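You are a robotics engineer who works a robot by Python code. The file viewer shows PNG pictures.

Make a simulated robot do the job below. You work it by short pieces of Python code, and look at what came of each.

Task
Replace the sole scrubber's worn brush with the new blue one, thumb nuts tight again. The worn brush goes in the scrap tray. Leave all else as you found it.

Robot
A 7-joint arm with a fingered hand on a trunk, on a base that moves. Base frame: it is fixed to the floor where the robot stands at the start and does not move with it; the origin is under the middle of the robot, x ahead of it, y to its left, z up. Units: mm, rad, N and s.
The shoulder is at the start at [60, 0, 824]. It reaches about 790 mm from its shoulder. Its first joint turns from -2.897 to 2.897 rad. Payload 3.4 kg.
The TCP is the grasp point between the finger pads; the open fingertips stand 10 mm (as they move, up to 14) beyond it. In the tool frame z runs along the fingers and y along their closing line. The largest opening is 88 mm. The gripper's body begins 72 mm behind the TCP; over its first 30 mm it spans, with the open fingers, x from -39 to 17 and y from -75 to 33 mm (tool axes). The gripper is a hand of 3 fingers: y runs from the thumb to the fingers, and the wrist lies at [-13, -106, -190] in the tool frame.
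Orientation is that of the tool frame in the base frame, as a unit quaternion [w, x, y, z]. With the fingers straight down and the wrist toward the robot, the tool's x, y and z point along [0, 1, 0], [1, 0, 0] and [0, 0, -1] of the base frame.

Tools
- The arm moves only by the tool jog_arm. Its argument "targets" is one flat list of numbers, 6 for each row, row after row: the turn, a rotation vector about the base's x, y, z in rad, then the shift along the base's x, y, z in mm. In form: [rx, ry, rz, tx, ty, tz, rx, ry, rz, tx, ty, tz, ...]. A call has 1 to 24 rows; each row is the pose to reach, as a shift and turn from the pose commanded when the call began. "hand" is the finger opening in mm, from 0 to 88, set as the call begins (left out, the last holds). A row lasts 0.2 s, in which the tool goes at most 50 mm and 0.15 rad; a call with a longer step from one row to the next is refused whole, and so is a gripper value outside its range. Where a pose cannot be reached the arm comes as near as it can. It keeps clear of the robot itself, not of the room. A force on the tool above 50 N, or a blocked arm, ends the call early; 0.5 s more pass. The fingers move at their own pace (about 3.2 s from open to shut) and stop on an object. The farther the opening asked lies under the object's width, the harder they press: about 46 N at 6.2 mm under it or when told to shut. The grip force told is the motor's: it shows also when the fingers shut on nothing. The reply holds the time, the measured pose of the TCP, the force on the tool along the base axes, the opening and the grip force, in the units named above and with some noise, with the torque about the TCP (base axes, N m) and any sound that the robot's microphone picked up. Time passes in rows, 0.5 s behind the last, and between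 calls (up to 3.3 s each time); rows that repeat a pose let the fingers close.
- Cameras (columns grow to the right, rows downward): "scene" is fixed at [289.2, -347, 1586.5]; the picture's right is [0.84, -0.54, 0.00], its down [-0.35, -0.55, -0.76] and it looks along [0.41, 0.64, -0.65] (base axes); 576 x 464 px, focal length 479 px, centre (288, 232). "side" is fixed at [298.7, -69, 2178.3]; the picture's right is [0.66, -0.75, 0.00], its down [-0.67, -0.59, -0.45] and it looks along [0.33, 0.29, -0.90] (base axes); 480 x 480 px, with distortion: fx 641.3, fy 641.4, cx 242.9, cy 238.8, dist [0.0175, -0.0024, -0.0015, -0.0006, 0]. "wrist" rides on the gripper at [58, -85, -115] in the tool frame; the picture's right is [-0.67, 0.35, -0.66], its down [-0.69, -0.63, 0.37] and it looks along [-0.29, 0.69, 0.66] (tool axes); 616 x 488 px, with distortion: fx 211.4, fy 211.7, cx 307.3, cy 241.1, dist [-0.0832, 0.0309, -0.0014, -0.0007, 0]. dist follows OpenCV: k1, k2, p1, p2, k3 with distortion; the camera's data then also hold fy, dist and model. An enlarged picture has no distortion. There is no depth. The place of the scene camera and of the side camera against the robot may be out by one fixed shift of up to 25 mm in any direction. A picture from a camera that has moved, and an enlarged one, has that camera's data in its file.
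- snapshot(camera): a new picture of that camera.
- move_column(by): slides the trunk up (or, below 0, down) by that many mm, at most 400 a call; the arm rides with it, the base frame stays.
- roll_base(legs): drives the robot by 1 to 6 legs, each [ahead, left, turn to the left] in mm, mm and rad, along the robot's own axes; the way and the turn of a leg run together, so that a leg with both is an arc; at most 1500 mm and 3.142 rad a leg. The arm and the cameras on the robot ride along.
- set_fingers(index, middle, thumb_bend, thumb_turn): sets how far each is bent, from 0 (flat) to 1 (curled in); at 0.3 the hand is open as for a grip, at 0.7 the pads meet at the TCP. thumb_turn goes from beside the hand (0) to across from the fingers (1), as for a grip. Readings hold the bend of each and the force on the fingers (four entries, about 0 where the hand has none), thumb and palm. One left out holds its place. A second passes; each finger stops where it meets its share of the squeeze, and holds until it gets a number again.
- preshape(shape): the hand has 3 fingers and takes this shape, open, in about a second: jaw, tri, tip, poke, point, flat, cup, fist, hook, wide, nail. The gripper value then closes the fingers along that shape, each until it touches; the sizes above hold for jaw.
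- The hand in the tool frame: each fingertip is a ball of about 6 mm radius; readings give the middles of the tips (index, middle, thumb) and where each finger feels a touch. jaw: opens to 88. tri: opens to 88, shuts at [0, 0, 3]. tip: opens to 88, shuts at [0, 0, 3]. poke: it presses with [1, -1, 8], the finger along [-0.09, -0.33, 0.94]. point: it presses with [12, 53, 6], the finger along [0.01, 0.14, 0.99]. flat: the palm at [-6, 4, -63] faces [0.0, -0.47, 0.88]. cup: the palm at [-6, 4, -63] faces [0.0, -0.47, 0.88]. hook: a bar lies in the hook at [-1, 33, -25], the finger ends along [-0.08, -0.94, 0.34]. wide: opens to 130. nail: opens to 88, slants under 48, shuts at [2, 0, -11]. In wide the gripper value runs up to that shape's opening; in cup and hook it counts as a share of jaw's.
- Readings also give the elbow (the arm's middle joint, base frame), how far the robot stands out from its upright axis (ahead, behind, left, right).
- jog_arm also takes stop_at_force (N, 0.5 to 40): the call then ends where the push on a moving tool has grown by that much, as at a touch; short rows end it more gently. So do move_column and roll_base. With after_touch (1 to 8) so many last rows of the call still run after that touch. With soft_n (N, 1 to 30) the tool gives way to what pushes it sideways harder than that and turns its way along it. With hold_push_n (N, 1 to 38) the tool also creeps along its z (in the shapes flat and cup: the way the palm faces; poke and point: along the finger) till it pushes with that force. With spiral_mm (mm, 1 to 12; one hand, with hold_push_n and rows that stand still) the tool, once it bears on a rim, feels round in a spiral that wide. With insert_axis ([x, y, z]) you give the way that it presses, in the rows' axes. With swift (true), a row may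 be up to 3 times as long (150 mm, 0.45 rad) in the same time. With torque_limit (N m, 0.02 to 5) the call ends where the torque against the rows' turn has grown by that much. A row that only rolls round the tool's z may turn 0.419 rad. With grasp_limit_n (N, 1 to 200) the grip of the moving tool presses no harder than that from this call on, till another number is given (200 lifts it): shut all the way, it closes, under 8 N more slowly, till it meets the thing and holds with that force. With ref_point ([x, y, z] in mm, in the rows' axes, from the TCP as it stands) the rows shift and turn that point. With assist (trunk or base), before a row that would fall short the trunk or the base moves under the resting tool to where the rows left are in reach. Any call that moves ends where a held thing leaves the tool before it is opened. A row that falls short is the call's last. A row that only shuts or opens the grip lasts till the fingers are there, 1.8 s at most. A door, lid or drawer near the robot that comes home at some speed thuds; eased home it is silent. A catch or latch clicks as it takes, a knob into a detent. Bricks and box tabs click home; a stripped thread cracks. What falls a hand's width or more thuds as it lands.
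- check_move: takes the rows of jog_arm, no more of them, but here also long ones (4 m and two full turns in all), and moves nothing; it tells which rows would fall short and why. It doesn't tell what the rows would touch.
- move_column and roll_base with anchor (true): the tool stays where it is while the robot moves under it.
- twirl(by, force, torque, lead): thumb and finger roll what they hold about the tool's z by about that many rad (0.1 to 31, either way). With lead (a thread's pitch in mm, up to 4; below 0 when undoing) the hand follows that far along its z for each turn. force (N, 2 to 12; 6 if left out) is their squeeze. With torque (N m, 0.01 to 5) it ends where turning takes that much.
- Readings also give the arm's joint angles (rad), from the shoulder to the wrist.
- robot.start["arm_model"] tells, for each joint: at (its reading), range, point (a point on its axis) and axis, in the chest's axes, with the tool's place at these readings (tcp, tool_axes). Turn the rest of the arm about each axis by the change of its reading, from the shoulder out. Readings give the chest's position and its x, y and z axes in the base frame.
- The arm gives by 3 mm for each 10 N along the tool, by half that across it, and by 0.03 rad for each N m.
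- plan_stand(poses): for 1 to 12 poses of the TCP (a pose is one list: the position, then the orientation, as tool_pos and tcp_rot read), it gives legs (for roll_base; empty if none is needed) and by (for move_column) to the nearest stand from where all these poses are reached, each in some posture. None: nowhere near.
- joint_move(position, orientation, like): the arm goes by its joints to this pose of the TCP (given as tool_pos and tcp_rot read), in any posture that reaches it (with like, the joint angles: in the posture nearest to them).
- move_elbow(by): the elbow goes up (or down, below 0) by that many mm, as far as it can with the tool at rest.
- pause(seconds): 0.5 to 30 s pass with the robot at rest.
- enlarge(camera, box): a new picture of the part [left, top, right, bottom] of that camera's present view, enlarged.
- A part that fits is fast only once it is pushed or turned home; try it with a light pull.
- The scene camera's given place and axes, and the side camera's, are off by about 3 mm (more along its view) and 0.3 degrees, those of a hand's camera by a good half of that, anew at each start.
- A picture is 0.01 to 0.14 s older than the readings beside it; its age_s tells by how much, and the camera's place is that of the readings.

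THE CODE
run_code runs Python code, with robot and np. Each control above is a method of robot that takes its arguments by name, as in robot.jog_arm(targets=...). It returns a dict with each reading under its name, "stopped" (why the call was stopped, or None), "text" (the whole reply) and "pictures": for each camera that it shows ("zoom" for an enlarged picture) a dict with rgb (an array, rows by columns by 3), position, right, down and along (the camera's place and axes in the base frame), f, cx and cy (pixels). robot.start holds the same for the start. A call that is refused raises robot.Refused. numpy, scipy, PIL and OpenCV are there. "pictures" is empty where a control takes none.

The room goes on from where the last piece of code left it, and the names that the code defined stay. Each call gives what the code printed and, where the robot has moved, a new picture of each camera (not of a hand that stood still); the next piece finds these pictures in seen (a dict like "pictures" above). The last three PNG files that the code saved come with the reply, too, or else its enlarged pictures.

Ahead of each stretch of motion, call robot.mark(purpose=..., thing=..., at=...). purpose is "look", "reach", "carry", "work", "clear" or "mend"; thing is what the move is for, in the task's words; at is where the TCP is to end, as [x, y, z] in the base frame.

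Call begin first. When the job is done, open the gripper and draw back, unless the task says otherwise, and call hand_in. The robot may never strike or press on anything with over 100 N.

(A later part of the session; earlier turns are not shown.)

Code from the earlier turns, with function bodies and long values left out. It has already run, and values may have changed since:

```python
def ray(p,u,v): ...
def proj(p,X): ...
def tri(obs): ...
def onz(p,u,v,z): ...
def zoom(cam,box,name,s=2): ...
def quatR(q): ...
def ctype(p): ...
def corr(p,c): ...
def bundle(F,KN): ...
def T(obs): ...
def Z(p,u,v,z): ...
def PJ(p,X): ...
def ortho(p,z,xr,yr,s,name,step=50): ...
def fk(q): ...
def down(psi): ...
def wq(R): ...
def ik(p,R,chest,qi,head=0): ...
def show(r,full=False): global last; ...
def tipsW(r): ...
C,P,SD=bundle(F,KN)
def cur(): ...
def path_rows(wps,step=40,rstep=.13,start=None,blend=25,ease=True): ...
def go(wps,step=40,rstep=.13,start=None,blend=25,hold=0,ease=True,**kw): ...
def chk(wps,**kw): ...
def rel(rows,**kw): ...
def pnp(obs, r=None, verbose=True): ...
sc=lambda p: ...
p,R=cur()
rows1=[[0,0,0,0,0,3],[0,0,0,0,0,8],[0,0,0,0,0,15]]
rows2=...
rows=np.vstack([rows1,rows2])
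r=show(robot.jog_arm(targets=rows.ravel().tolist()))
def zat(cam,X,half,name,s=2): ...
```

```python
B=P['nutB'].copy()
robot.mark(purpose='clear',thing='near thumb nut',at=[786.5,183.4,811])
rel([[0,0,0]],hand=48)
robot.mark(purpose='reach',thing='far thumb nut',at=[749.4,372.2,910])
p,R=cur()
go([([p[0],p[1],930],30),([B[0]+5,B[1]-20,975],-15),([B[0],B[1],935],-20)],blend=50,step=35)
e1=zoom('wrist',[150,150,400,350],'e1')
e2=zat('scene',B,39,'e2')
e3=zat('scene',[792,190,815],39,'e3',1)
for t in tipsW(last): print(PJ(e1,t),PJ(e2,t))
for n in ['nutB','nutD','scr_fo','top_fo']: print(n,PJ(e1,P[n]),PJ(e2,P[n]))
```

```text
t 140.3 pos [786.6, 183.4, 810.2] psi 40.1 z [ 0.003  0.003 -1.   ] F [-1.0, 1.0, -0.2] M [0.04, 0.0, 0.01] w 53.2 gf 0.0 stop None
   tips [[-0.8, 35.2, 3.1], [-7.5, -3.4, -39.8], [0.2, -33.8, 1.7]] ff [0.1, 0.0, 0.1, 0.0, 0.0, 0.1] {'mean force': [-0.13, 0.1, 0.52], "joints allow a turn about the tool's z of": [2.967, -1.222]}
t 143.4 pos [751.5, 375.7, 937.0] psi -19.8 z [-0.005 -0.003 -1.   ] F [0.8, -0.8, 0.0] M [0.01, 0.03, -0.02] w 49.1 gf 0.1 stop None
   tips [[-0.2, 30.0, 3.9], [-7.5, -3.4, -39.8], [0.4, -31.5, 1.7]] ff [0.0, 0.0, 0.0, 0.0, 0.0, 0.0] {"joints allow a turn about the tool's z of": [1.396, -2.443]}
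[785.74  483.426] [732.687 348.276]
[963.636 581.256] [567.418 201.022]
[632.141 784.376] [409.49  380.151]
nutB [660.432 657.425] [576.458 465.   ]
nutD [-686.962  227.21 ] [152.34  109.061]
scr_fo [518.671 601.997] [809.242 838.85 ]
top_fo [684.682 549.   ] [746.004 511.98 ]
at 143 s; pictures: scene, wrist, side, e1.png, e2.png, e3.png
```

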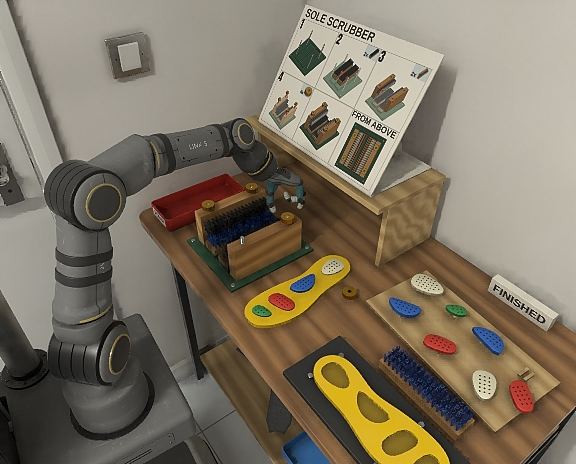

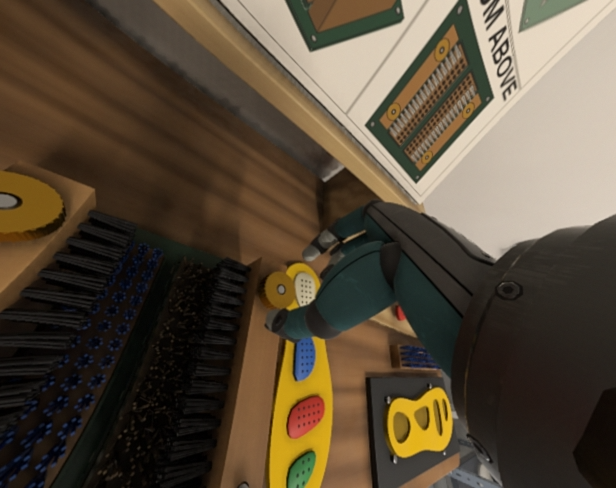

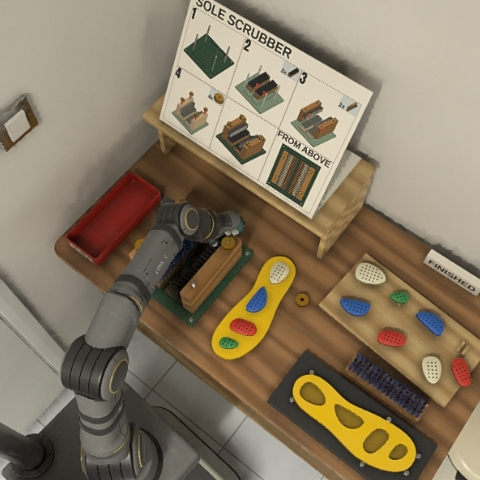

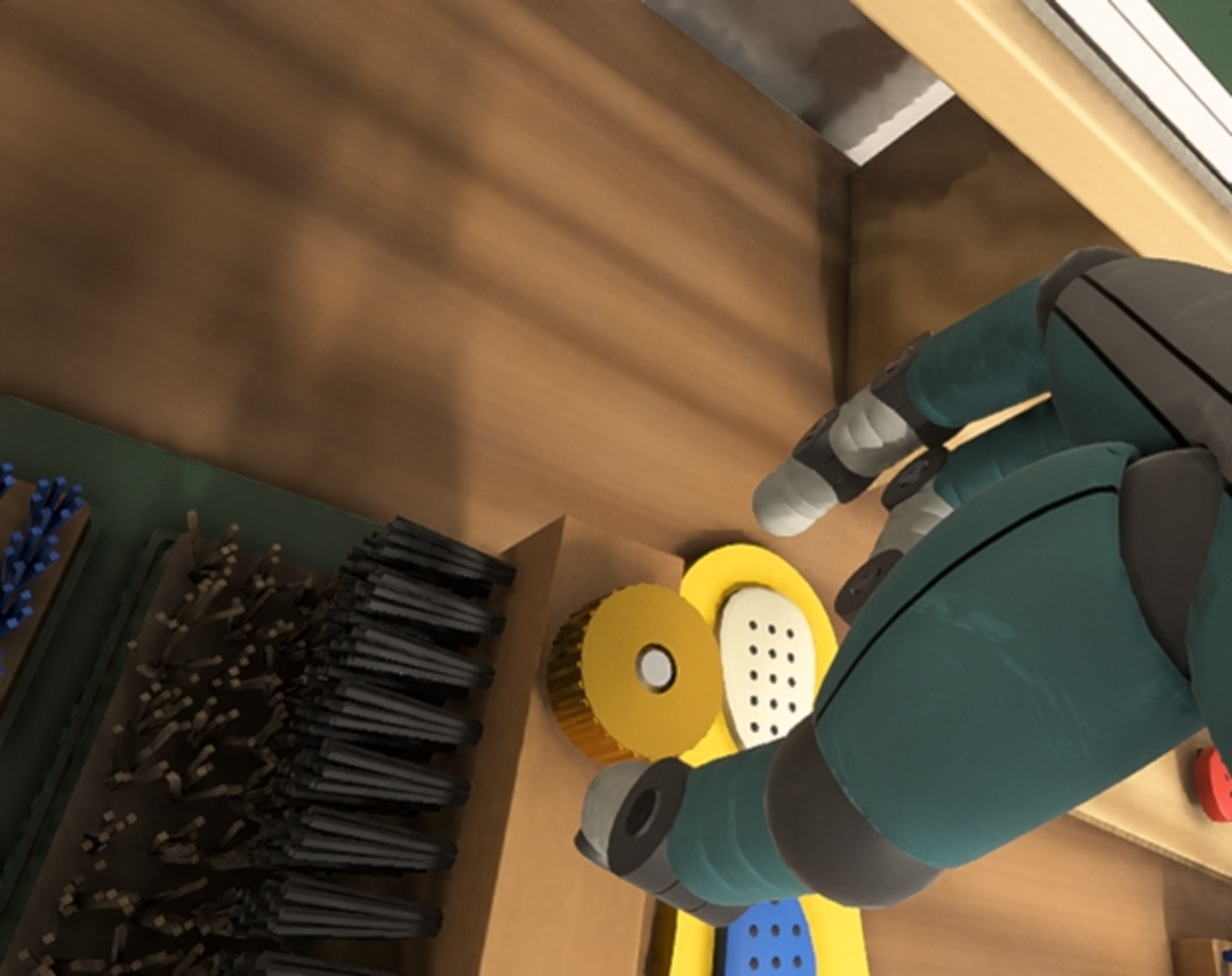

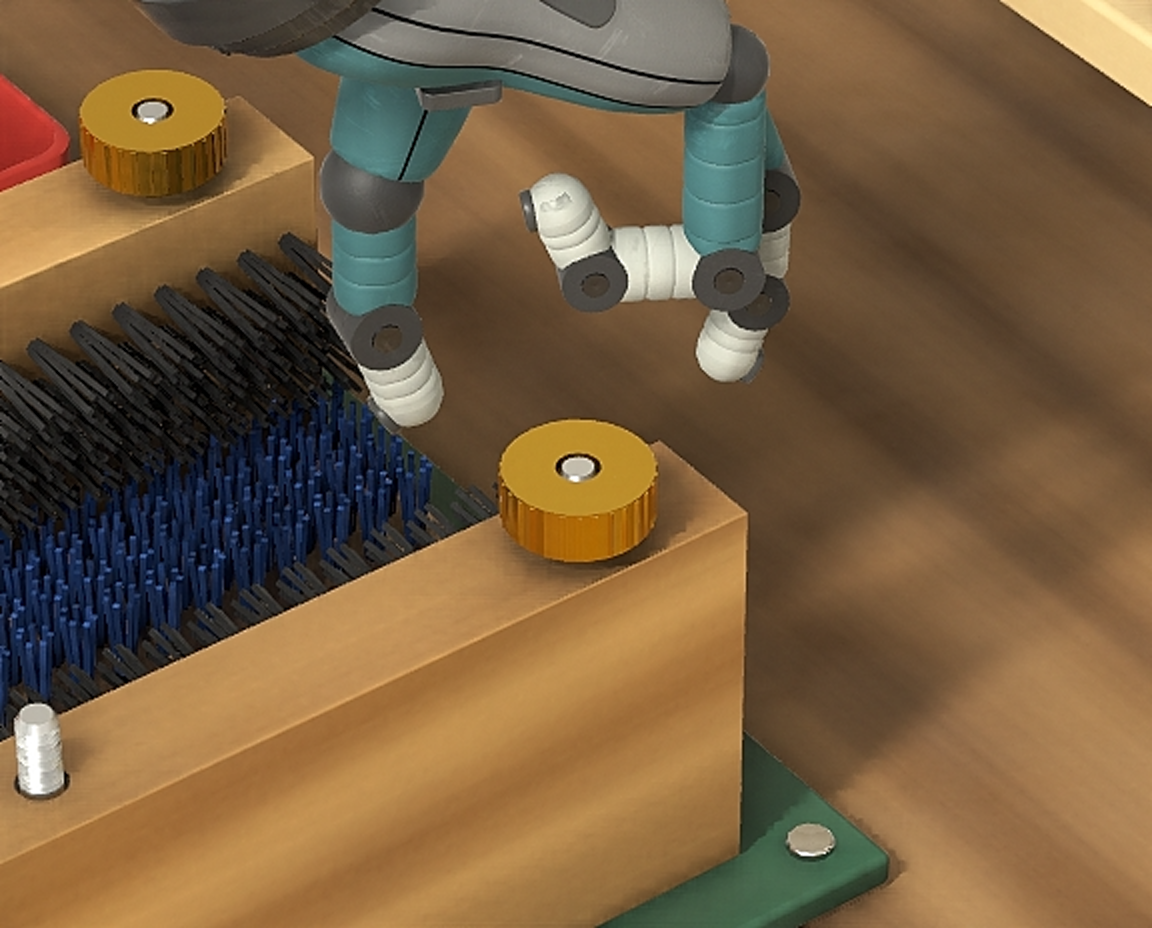

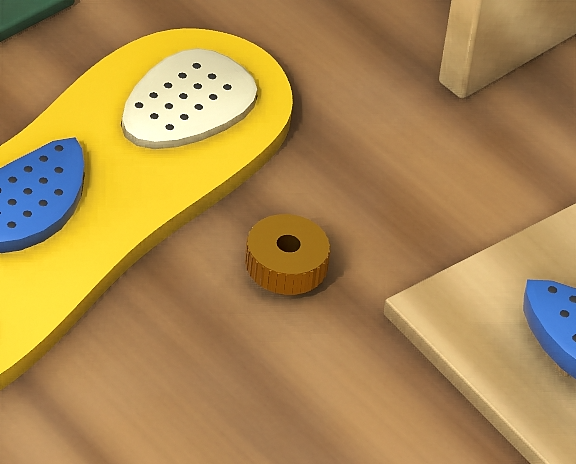

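```python
go([([749.2,371.8,910.2],-20)],step=14)
robot.mark(purpose='work',thing='far thumb nut',at=[749.4,372.2,919])
r=show(robot.twirl(by=-31,force=10,torque=0.6,lead=-1.25),True)
e1=zoom('wrist',[220,210,360,330],'e1',1)
e2=zat('scene',B,39,'e2')
```

```text
t 144.7 pos [747.0, 371.1, 910.6] psi -20.4 z [-0.001  0.004 -1.   ] F [-0.2, -0.3, -0.1] M [-0.02, -0.01, -0.01] w 49.1 gf 0.1 stop None
   tips [[-0.2, 30.0, 3.9], [-7.5, -3.4, -39.8], [0.4, -31.5, 1.7]] ff [0.1, 0.0, 0.0, 0.1, 0.1, 0.0] {"joints allow a turn about the tool's z of": [1.396, -2.618]}
t: 218.9
tool_pos: [751.6, 372.8, 912.6]
tcp_rot: [0.007, -0.169, 0.986, 0.0]
force: [0.6, 0.3, -0.5]
mean force: [0.0, 0.12, 0.04]
moment: [0.0, -0.03, -0.01]
grip_width: 33.0
gripper_force: 0.1
shape: tip
bend: [0.54, 0.94, 0.53, 1.0]
finger forces: [0.0, 0.0, 0.0, 0.0, 0.0, 0.1]
fingertips: [[0.2, 22.4, 3.5], [-7.5, -3.4, -39.8], [0.2, -23.6, 2.6]]
joint angles: [0.094, 0.761, 0.339, 0.909, 0.405, 1.604, -1.752]
elbow: [487.8, 230.3, 1091.0]
trunk travel left (down, up): [-397.0, 193.0]
robot x, y, heading: [221.2, 234.9, 0.002]
stands out: [617.0, 271.0, 273.0, 273.0]
chest position: [222.6, 236.0, 924.5]
chest axes: [[1.0, 0.0016, -0.0001], [-0.0016, 1.0, -0.0006], [0.0001, 0.0006, 1.0]]
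fingers rolled: -17.977
strokes: 7
at 219 s; pictures: scene, wrist, side, e1.png, e2.png
```

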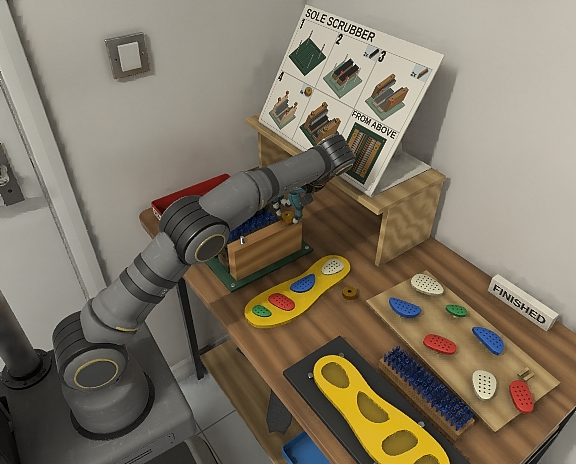

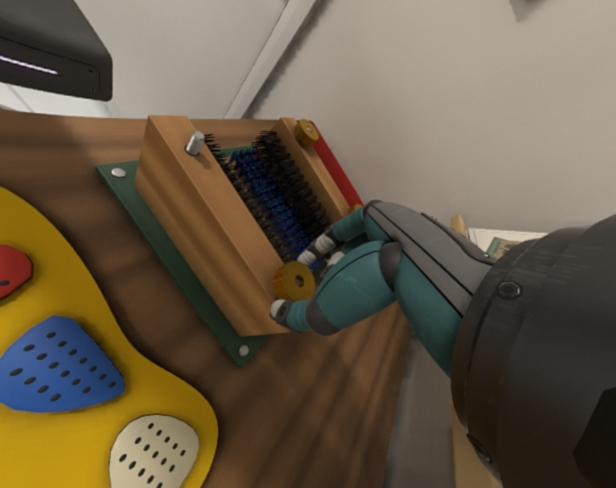

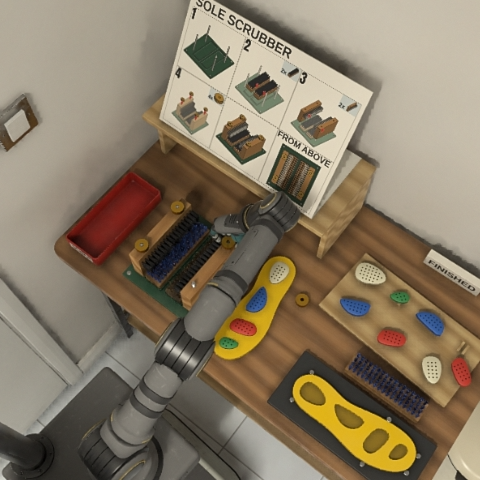

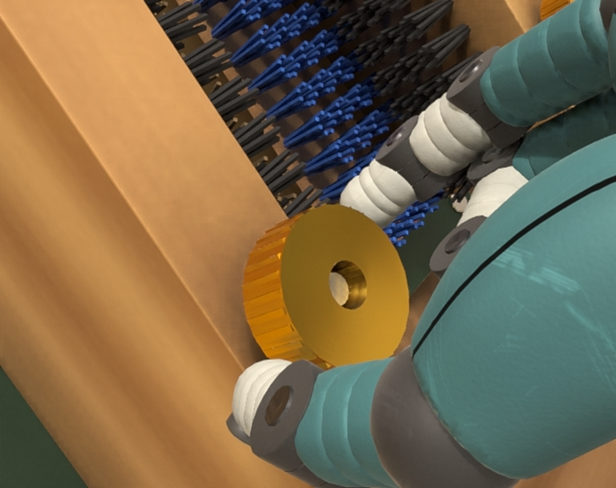

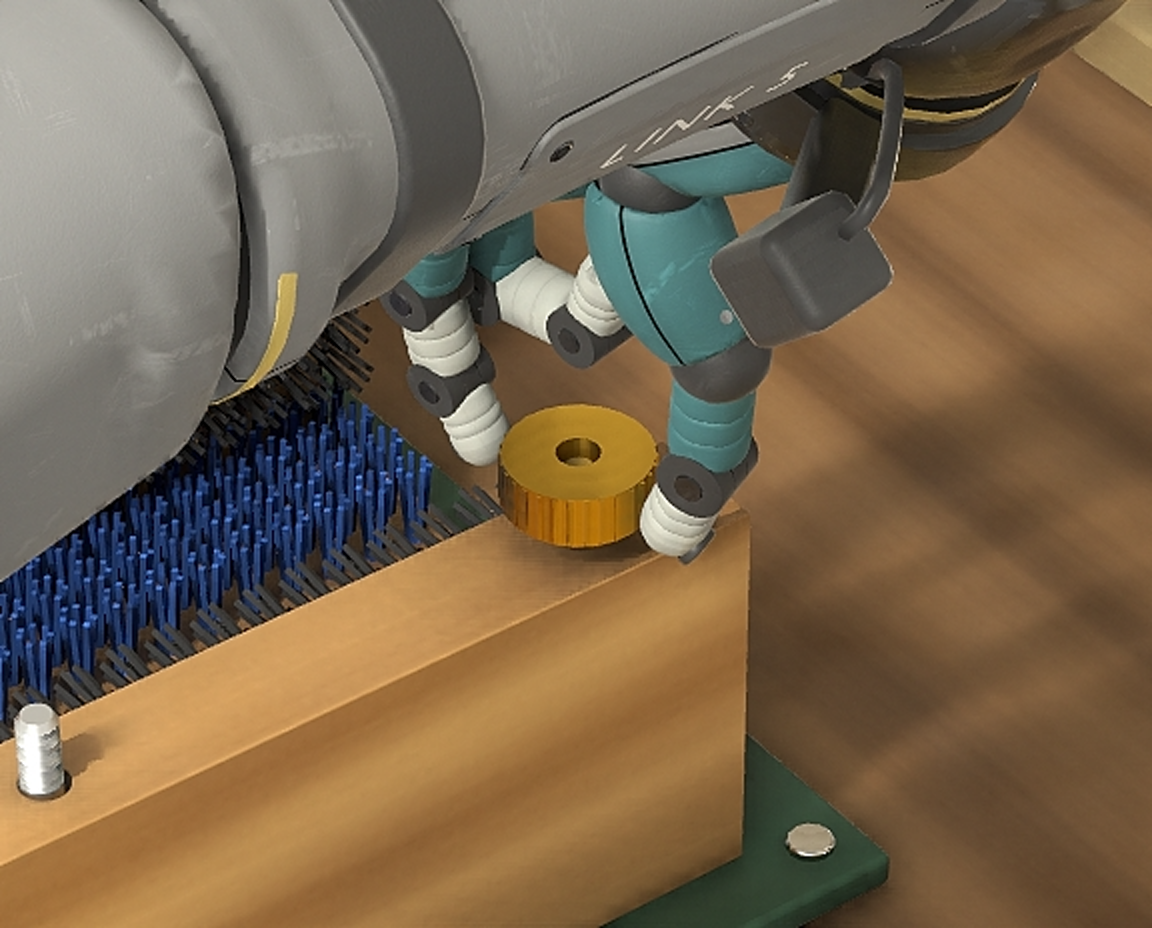

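```python
r=show(robot.twirl(by=-14,force=8,lead=-1.25),True)
e1=zoom('wrist',[220,210,360,330],'e1',1)
e2=zat('scene',B,39,'e2',1)
```

```text
t: 288.0
tool_pos: [751.7, 381.6, 919.9]
tcp_rot: [0.011, 0.63, 0.776, 0.001]
force: [0.5, -0.5, -0.4]
mean force: [-0.58, 1.85, 0.34]
moment: [-0.02, 0.0, 0.02]
grip_width: 37.4
gripper_force: 0.0
shape: tip
bend: [0.54, 0.94, 0.55, 1.0]
finger forces: [0.0, 0.1, 0.0, 0.1, 0.1, 0.0]
fingertips: [[-0.1, 24.5, 3.4], [-7.0, -3.6, -40.6], [-0.2, -26.1, 1.9]]
joint angles: [-0.22, 0.164, 0.082, 1.733, -0.145, 0.592, 0.178]
elbow: [355.6, 256.2, 1177.9]
trunk travel left (down, up): [-397.0, 193.0]
robot x, y, heading: [221.2, 234.9, 0.002]
stands out: [572.0, 271.0, 273.0, 273.0]
chest position: [222.3, 236.0, 924.5]
chest axes: [[1.0, 0.0016, 0.0003], [-0.0016, 1.0, -0.0007], [-0.0003, 0.0007, 1.0]]
fingers rolled: -13.998
strokes: 6
at 288 s; pictures: scene, wrist, side, e1.png, e2.png
```

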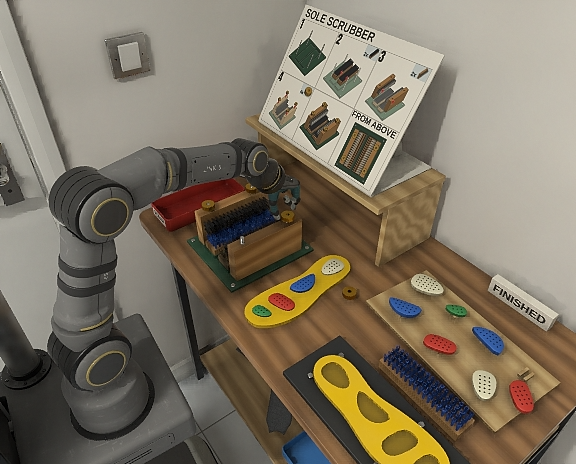

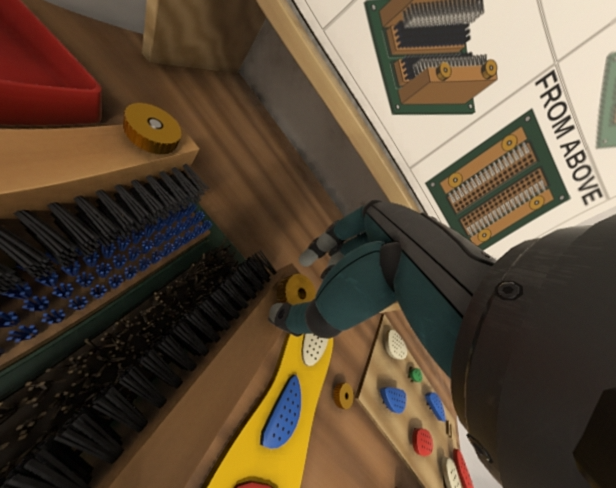

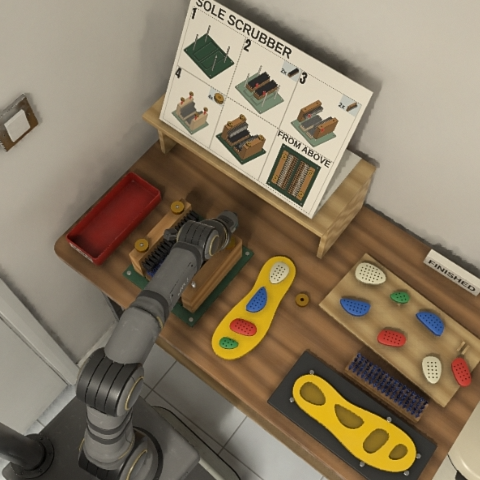

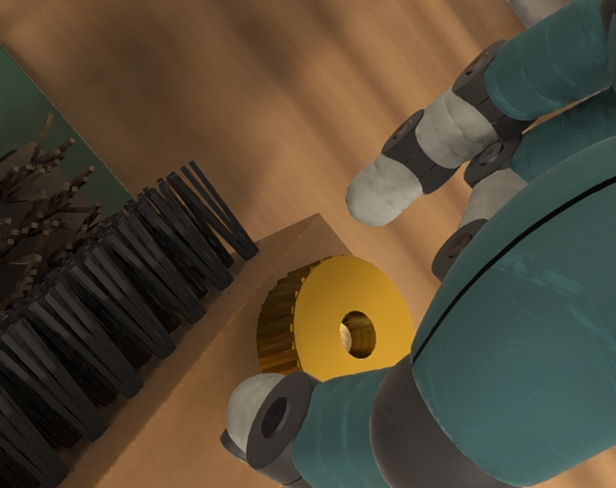

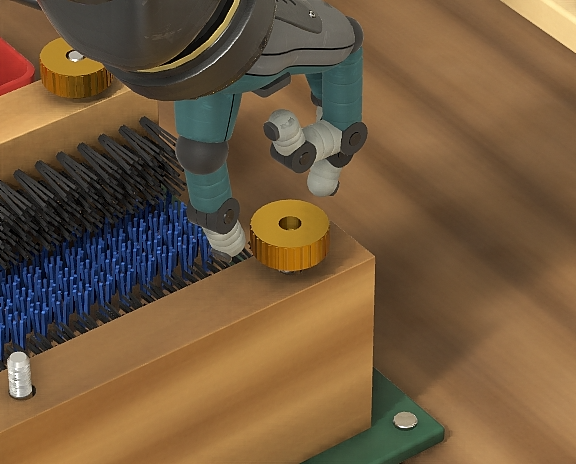

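```python
robot.mark(purpose='reach',thing='far thumb nut',at=[749.4,372.2,914.5])
go([([749.6,372.6,914.8],12)],step=8)
rel([[0,0,0]],hand=0,grasp_limit_n=8)
e1=zoom('wrist',[220,210,360,330],'e1',1)
robot.mark(purpose='work',thing='far thumb nut',at=[749.4,372.2,921])
rel([[0,0,1.5*i] for i in range(1,5)],stop_at_force=3)
e3=zoom('wrist',[220,210,360,330],'e3',1)
e2=zat('scene',B,39,'e2',1)
```

```text
t 289.1 pos [749.4, 372.3, 914.8] psi 12.1 z [-0.003 -0.003 -1.   ] F [0.0, 0.6, -0.4] M [0.0, 0.05, 0.02] w 36.8 gf 0.1 stop None
   tips [[-0.1, 24.5, 3.4], [-6.9, -2.0, -40.2], [0.2, -23.1, 3.1]] ff [0.1, 0.0, 0.0, 0.0, 0.0, 0.1] {"joints allow a turn about the tool's z of": [1.92, -1.92]}
t 290.7 pos [749.8, 372.5, 914.4] psi 12.1 z [-0.003 -0.003 -1.   ] F [-0.4, 0.5, 0.3] M [0.0, 0.02, 0.03] w 23.0 gf 8.2 stop None
   tips [[-0.8, 17.6, 3.0], [-7.5, -2.2, -45.3], [-0.3, -17.4, 2.1]] ff [7.8, 0.1, 0.1, 0.1, 7.6, 0.0] {'mean force': [0.24, 0.05, 0.21], 'touch': [[-1.1, 14.7, 2.6], None, [0.3, -13.1, 1.3]], "joints allow a turn about the tool's z of": [1.92, -1.92]}
t 292.0 pos [749.4, 372.8, 921.0] psi 12.0 z [-0.003 -0.003 -1.   ] F [-0.3, 0.8, 0.3] M [0.02, 0.0, -0.02] w 22.7 gf 8.5 stop None
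   tips [[-0.8, 17.6, 3.0], [-7.6, -2.0, -49.2], [-0.4, -16.9, 1.3]] ff [7.8, 0.1, 0.0, 0.0, 7.6, 0.1] {'touch': [[-1.6, 14.8, 2.9], None, [0.3, -13.1, 1.8]], "joints allow a turn about the tool's z of": [1.92, -1.92]}
at 292 s; pictures: scene, wrist, side, e1.png, e3.png, e2.png
```

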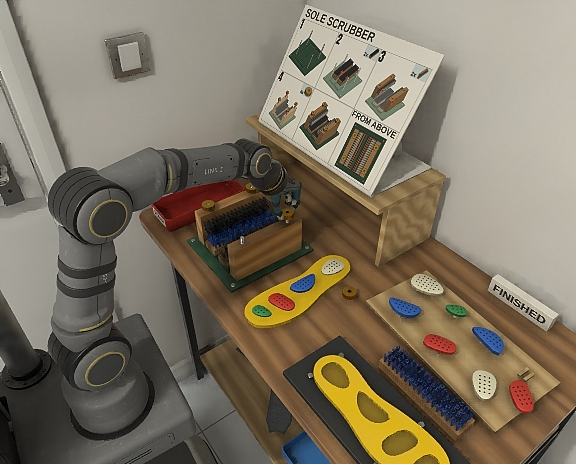

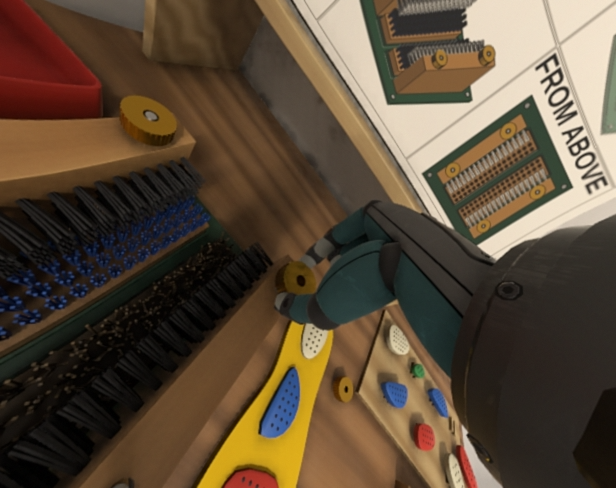

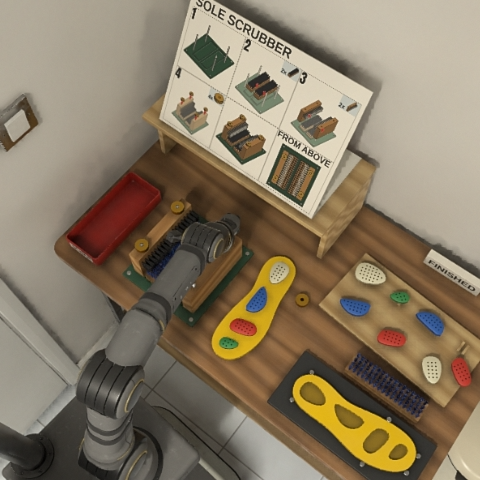

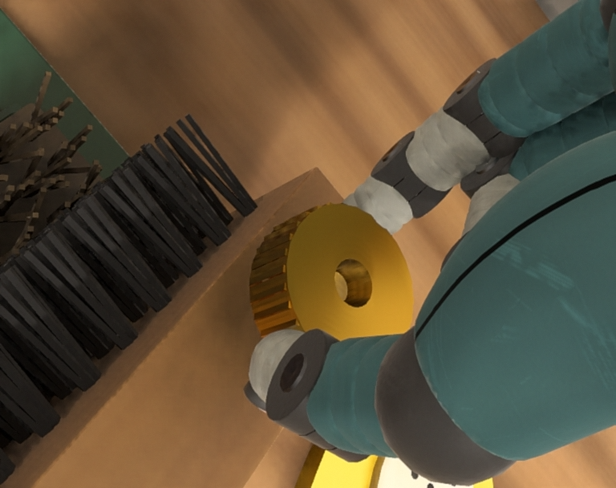

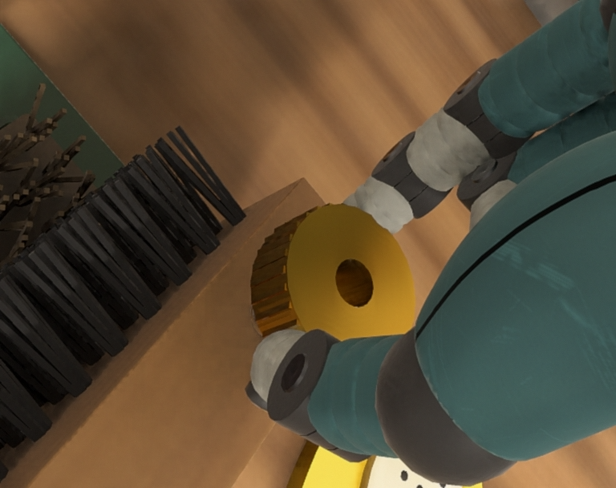

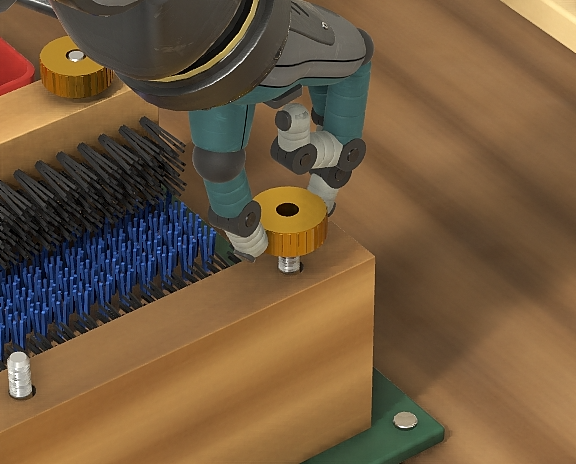

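```python
robot.mark(purpose='carry',thing='far thumb nut',at=[762,100,814])
p,R=cur()
rows1=[[0,0,0,0,0,4],[0,0,0,0,0,12]]
rows2=path_rows([([p[0],p[1],965],12),([762,100,930],28),([762,100,823],30)],start=(p+[0,0,12],R),step=32,blend=70)
rows2[:,5]+=12
rows=np.vstack([rows1,rows2]);print(len(rows))
r=show(robot.jog_arm(targets=rows.ravel().tolist()))
if not r['stopped']:
    rel([[0,0,-3.5*i] for i in range(1,3)]+[[0,0,-7-1.5*i] for i in range(1,7)],stop_at_force=2)
e1=zoom('wrist',[220,210,360,330],'e1',1)
f1=zoom('side',[118,188,260,330],'f1')
f2=zoom('scene',[205,195,315,285],'f2')
```

```text
16
t 295.7 pos [762.8, 99.5, 820.8] psi 29.7 z [ 0.003  0.005 -1.   ] F [-0.3, 0.2, 0.2] M [0.01, 0.01, 0.0] w 21.5 gf 7.7 stop None
   tips [[-0.8, 17.6, 3.0], [-7.6, -2.0, -49.2], [-1.1, -17.5, 3.8]] ff [7.5, 0.1, 0.1, 0.0, 7.6, 0.0] {'touch': [[0.1, 15.3, 3.3], None, [-0.4, -13.6, 2.8]], "joints allow a turn about the tool's z of": [2.967, -1.222]}
t 297.5 pos [762.7, 100.0, 813.7] psi 29.7 z [ 0.003  0.005 -1.   ] F [0.1, -0.1, -0.7] M [0.02, 0.01, -0.04] w 22.2 gf 7.9 stop stopped in row 6: the force on the tool changed by as much as was asked; the commanded pose now lies on the row's line, as far along as the tool got
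   tips [[-0.8, 17.6, 3.0], [-7.6, -2.0, -49.2], [-0.2, -18.2, 2.1]] ff [7.9, 0.0, 0.0, 0.1, 7.8, 0.0] {'touch': [[0.6, 14.9, 3.0], None, [0.5, -13.7, 1.9]], "joints allow a turn about the tool's z of": [2.967, -1.222], 'stopped in row 6': "the force on the tool changed by as much as was asked; the commanded pose now lies on the row's line, as far along as the tool got"}
at 297 s; pictures: scene, wrist, side, e1.png, f1.png, f2.png
```

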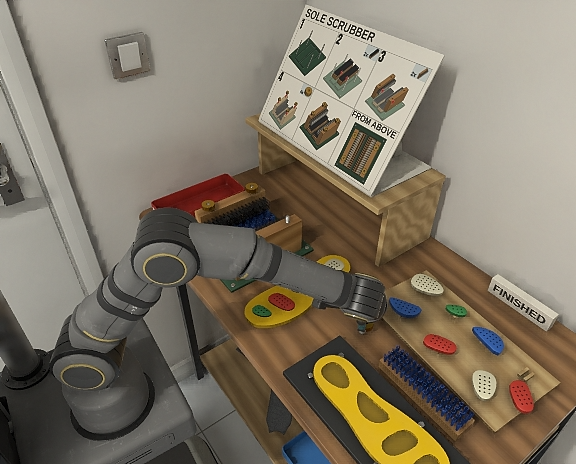

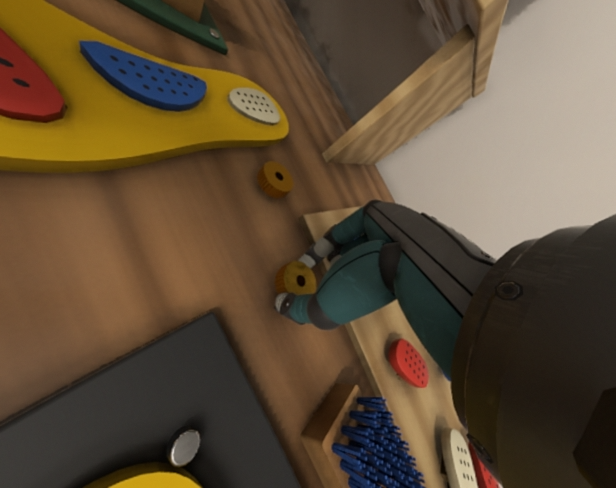

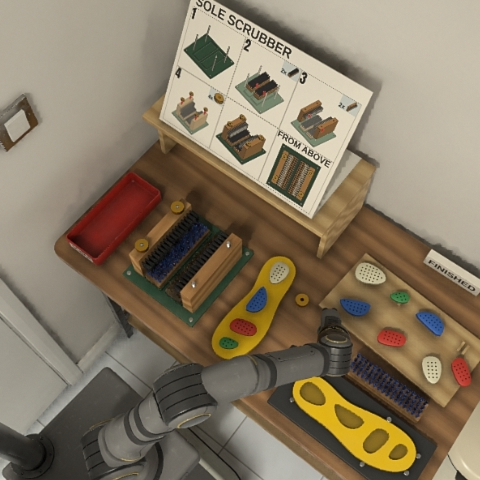

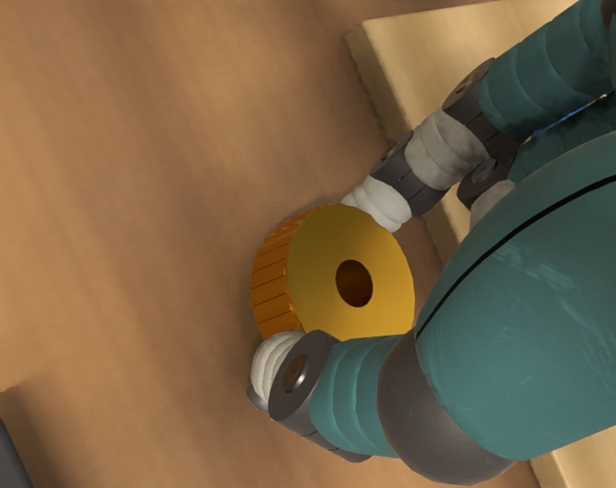

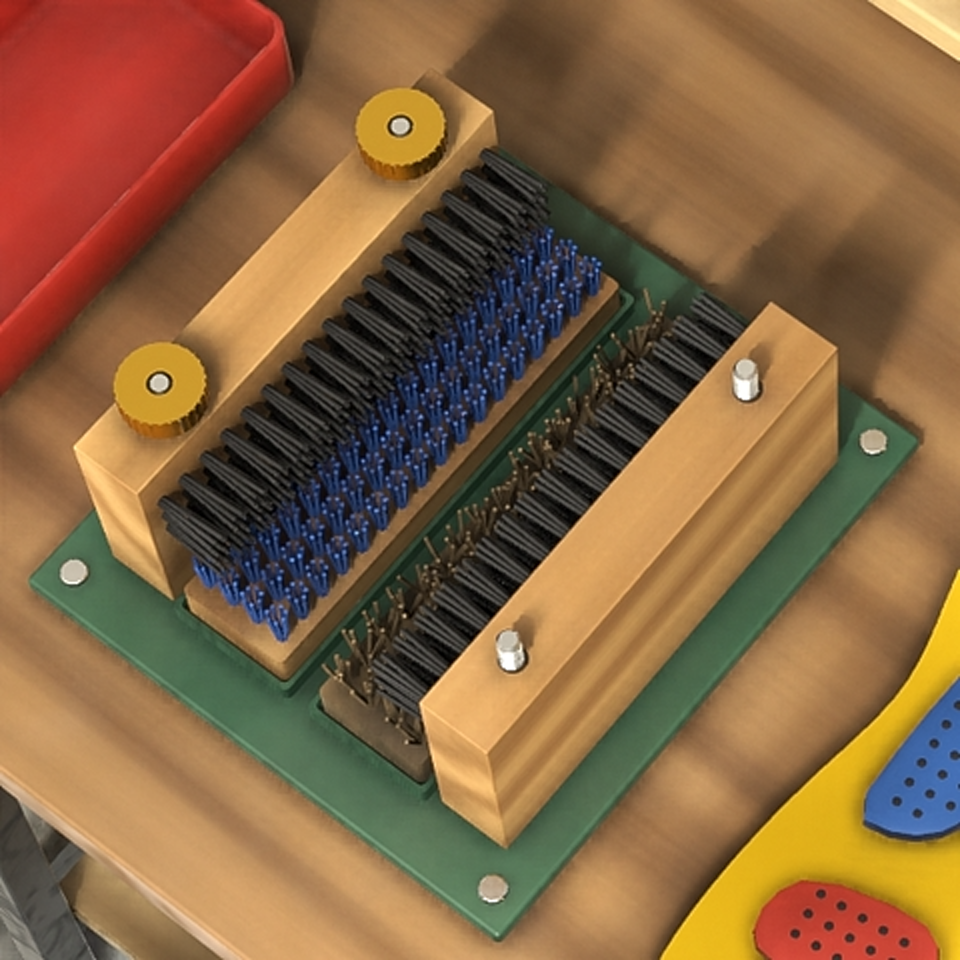

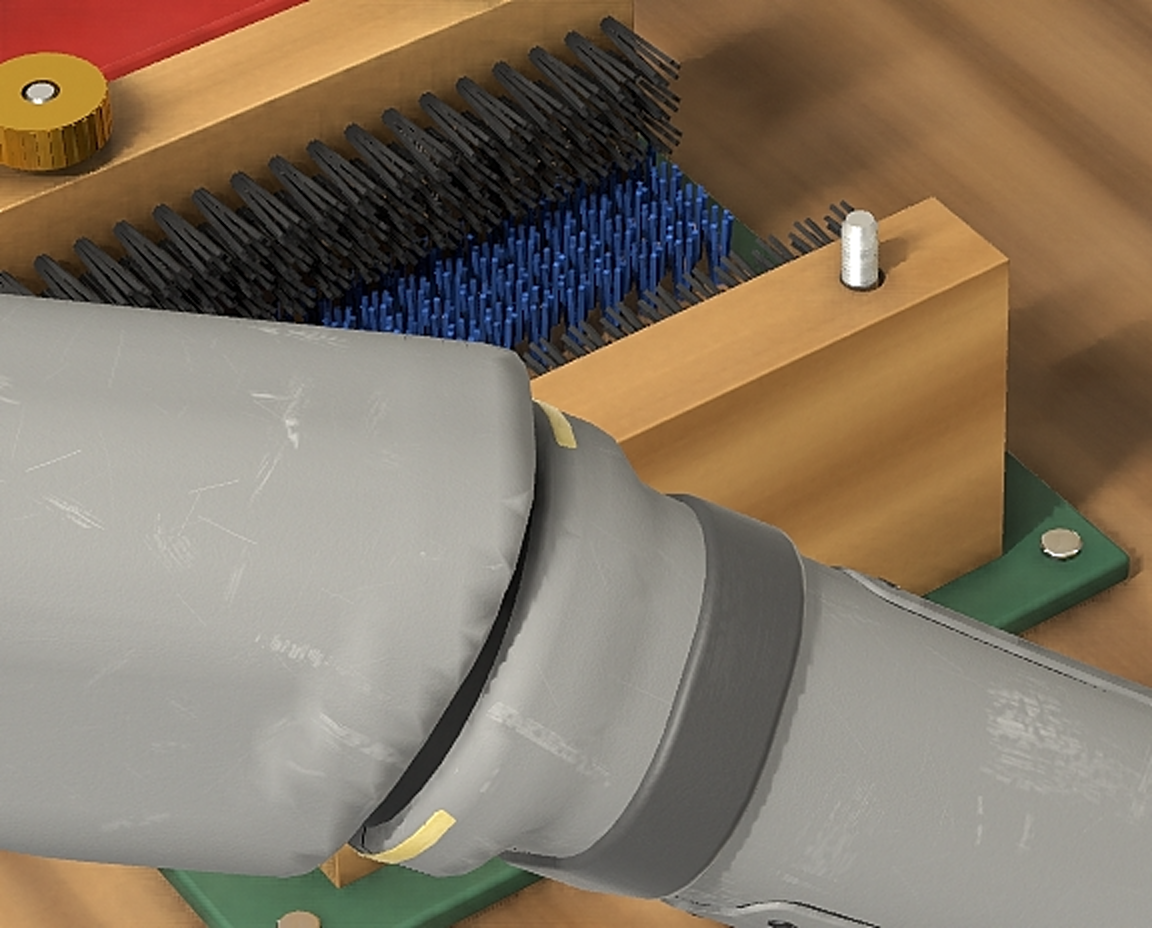

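```python
robot.mark(purpose='clear',thing='far thumb nut',at=[762.7,100,814])
rel([[0,0,0]],hand=42)
SB=(P['nutA']+P['nutB'])/2
ANG=np.degrees(np.arctan2(*(P['nutB']-P['nutA'])[[1,0]]));print(SB,ANG)
robot.mark(purpose='reach',thing='side brush',at=[float(SB[0]),float(SB[1]),892])
p,R=cur()
go([([p[0],p[1],920],36),([SB[0]+5,SB[1]-20,965],90),([SB[0],SB[1],935],90+ANG)],blend=50,step=35)
show(robot.preshape(shape='jaw'))
go([([SB[0],SB[1],912],90+ANG)],step=5,hand=46)
e1=zoom('wrist',[110,130,430,420],'e1')
e2=zat('scene',SB-[0,0,25],48,'e2')
e3=zat('side',[778,145,815],40,'e3',1)
for t in tipsW(last): print(t,PJ(e1,t),PJ(e2,t))
for n in ['nutA','nutB','scr_no','scr_fo','top_no','bot_no','nutC']: print(n,PJ(e1,P[n]),PJ(e2,P[n]))
```

```text
t 298.9 pos [762.7, 100.1, 814.0] psi 29.7 z [ 0.005  0.004 -1.   ] F [-0.2, 0.1, -0.5] M [0.01, -0.01, -0.03] w 41.6 gf 0.1 stop None
   tips [[0.9, 27.1, 4.4], [-7.4, -2.5, -40.9], [-1.3, -28.0, 2.1]] ff [0.0, 0.0, 0.0, 0.0, 0.0, 0.1] {'mean force': [0.03, 0.09, -0.06], "joints allow a turn about the tool's z of": [2.967, -1.222]}
[689.598 368.202 913.378] 3.8715208976365085
t 302.1 pos [691.5, 368.0, 932.8] psi 94.2 z [-0.004 -0.004 -1.   ] F [-0.2, 0.4, -0.4] M [0.0, -0.01, 0.0] w 42.1 gf 0.1 stop None
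   tips [[0.9, 27.1, 4.4], [-7.1, -3.0, -39.3], [-1.3, -28.0, 2.1]] ff [0.0, 0.0, 0.0, 0.1, 0.0, 0.0] {"joints allow a turn about the tool's z of": [3.491, -0.873]}
t 303.0 pos [691.6, 368.0, 932.7] psi 94.0 z [-0.004 -0.006 -1.   ] F [0.3, -0.4, 0.0] M [0.0, -0.03, -0.01] w 80.1 gf 0.0 stop None
   tips [[5.1, 47.9, 2.7], [-9.3, 45.7, 4.2], [0.6, -50.6, 1.4]] ff [0.0, 0.1, 0.1, 0.0, 0.0, 0.1] {}
t 304.6 pos [687.0, 367.0, 913.2] psi 94.2 z [ 0.002  0.    -1.   ] F [-0.5, -0.4, -0.1] M [-0.01, 0.03, 0.01] w 45.4 gf 0.1 stop None
   tips [[5.5, 28.9, 3.0], [-9.2, 28.3, 2.5], [-0.4, -29.2, 3.1]] ff [0.0, 0.0, 0.0, 0.1, 0.0, 0.1] {"joints allow a turn about the tool's z of": [3.665, -1.047]}
[679.383 395.414 910.187] [727.77 400.14] [474.694 342.743]
[694.086 395.903 910.716] [766.303 439.355] [529.254 318.205]
[689.565 337.91  910.103] [640.506 615.331] [643.365 464.851]
nutA [514.706 310.698] [347.81  483.555]
nutB [877.626 653.818] [787.525 282.285]
scr_no [175.718 400.809] [262.016 947.226]
scr_fo [706.646 801.672] [976.764 586.202]
top_no [317.825 278.858] [272.846 627.6  ]
bot_no [240.104 419.9  ] [297.617 909.312]
nutC [758.867  77.494] [ 19.802 162.916]
at 305 s; pictures: scene, wrist, side, e1.png, e2.png, e3.png
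```

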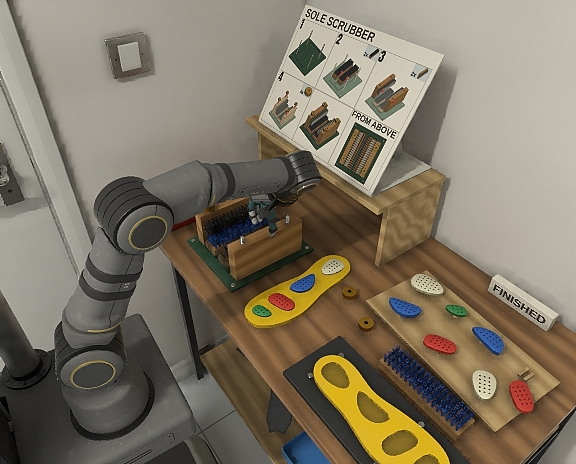

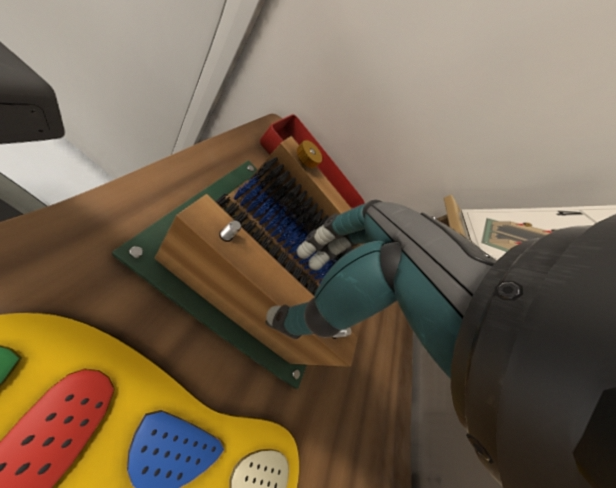

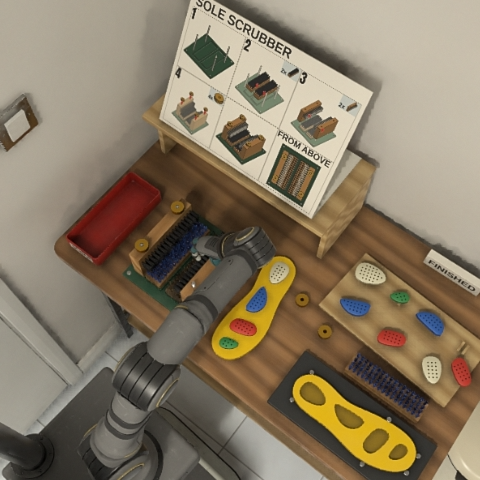

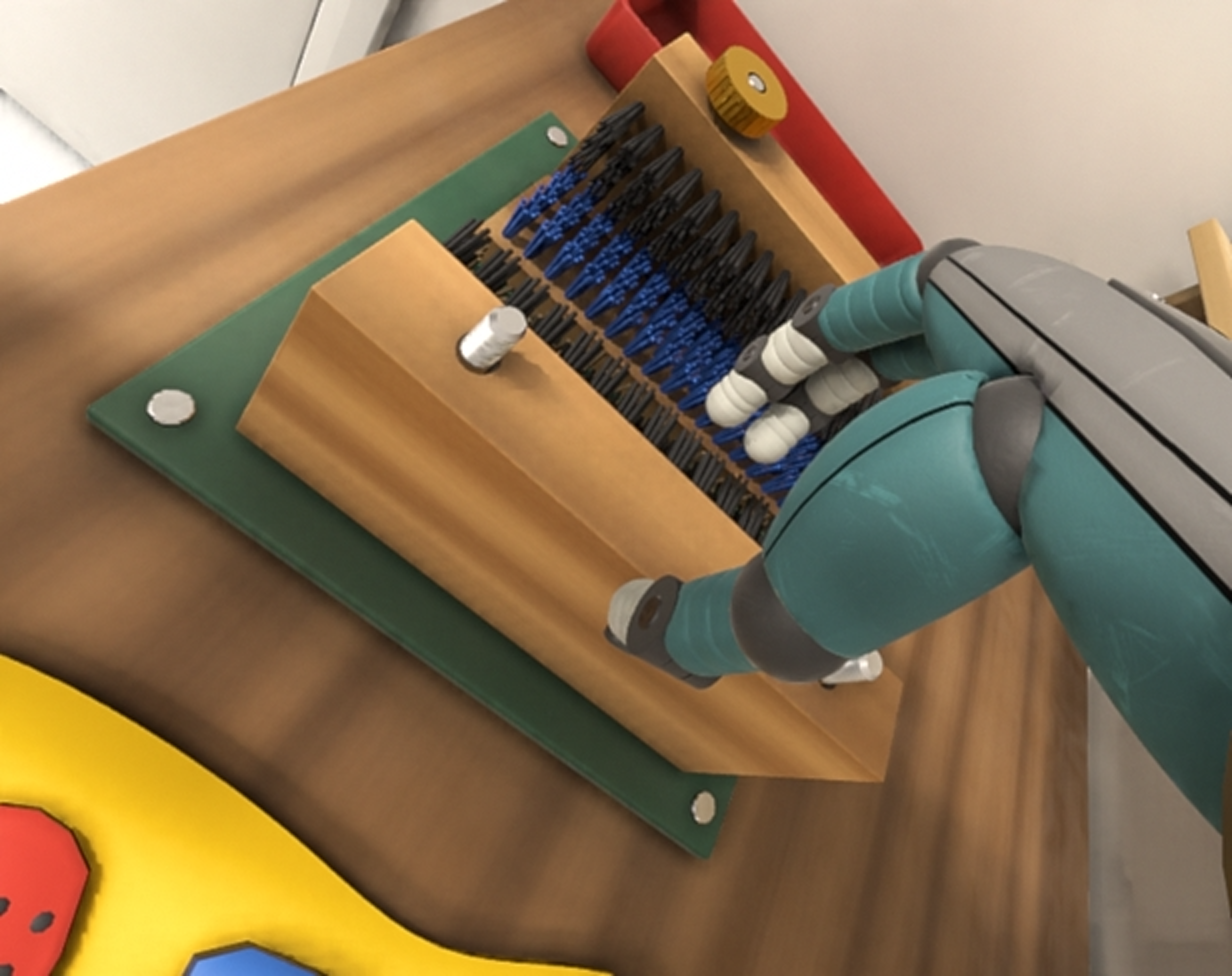

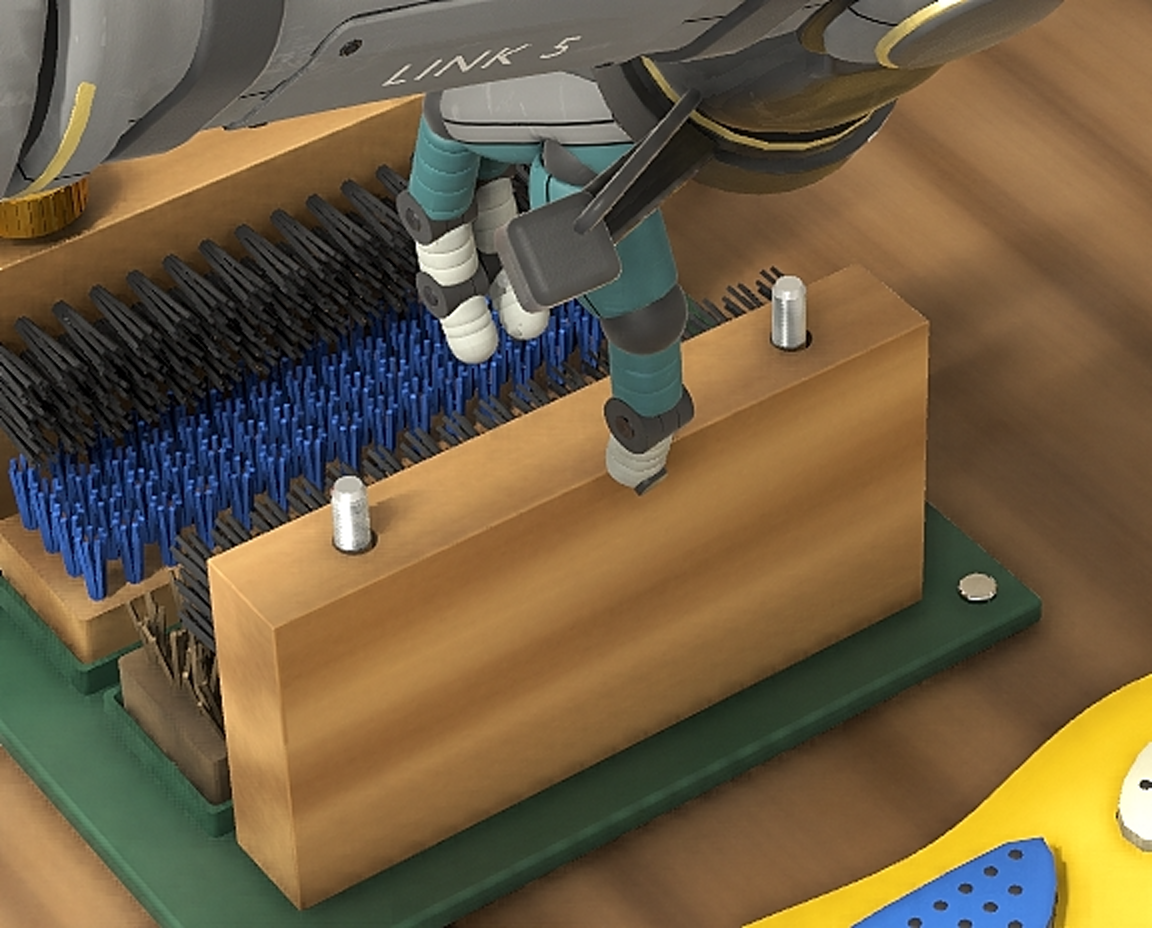

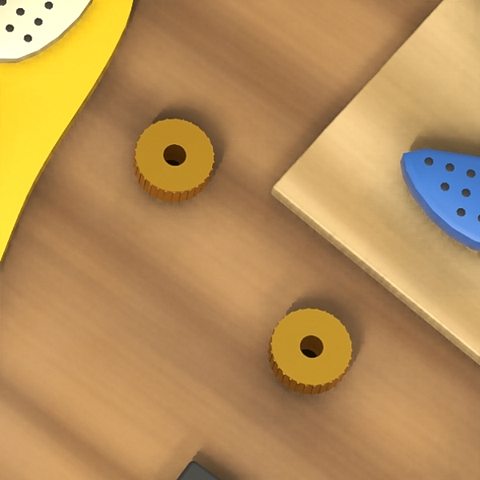

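```python
n1=e3;n2=zat('scene',[778,145,815],39,'n2',1)
go([([SB[0],SB[1]-.5,891],90+ANG)],step=7,stop_at_force=4)
rel([[0,0,0]],hand=0,grasp_limit_n=20)
e1=zoom('wrist',[110,130,430,420],'e1')
e2=zat('scene',SB-[0,0,25],48,'e2')
```

```text
t 306.1 pos [690.3, 368.1, 891.8] psi 93.8 z [ 0.002 -0.002 -1.   ] F [0.3, 0.0, 0.0] M [0.04, 0.0, 0.0] w 45.5 gf 0.1 stop None
   tips [[5.5, 28.9, 3.0], [-9.2, 28.3, 2.5], [-0.4, -29.2, 3.1]] ff [0.1, 0.4, 0.0, 0.0, 0.0, 0.0] {'touch': [None, [-5.5, 28.3, 9.9], None], "joints allow a turn about the tool's z of": [1.222, -1.222]}
t 307.9 pos [690.1, 368.5, 891.6] psi 93.8 z [ 0.002 -0.002 -1.   ] F [-0.3, -0.1, 1.0] M [0.04, 0.01, -0.04] w 20.5 gf 20.2 stop None
   tips [[5.7, 16.1, 3.3], [-9.0, 17.3, 3.1], [-0.3, -18.8, 2.3]] ff [13.4, 7.2, 0.0, 0.0, 20.3, 0.0] {'mean force': [-0.05, 0.26, 1.0], 'touch': [[4.8, 13.0, 3.8], [-8.7, 13.6, 3.0], [-0.4, -15.0, 3.3]], "joints allow a turn about the tool's z of": [1.222, -1.222]}
at 308 s; pictures: scene, wrist, side, n2.png, e1.png, e2.png
```

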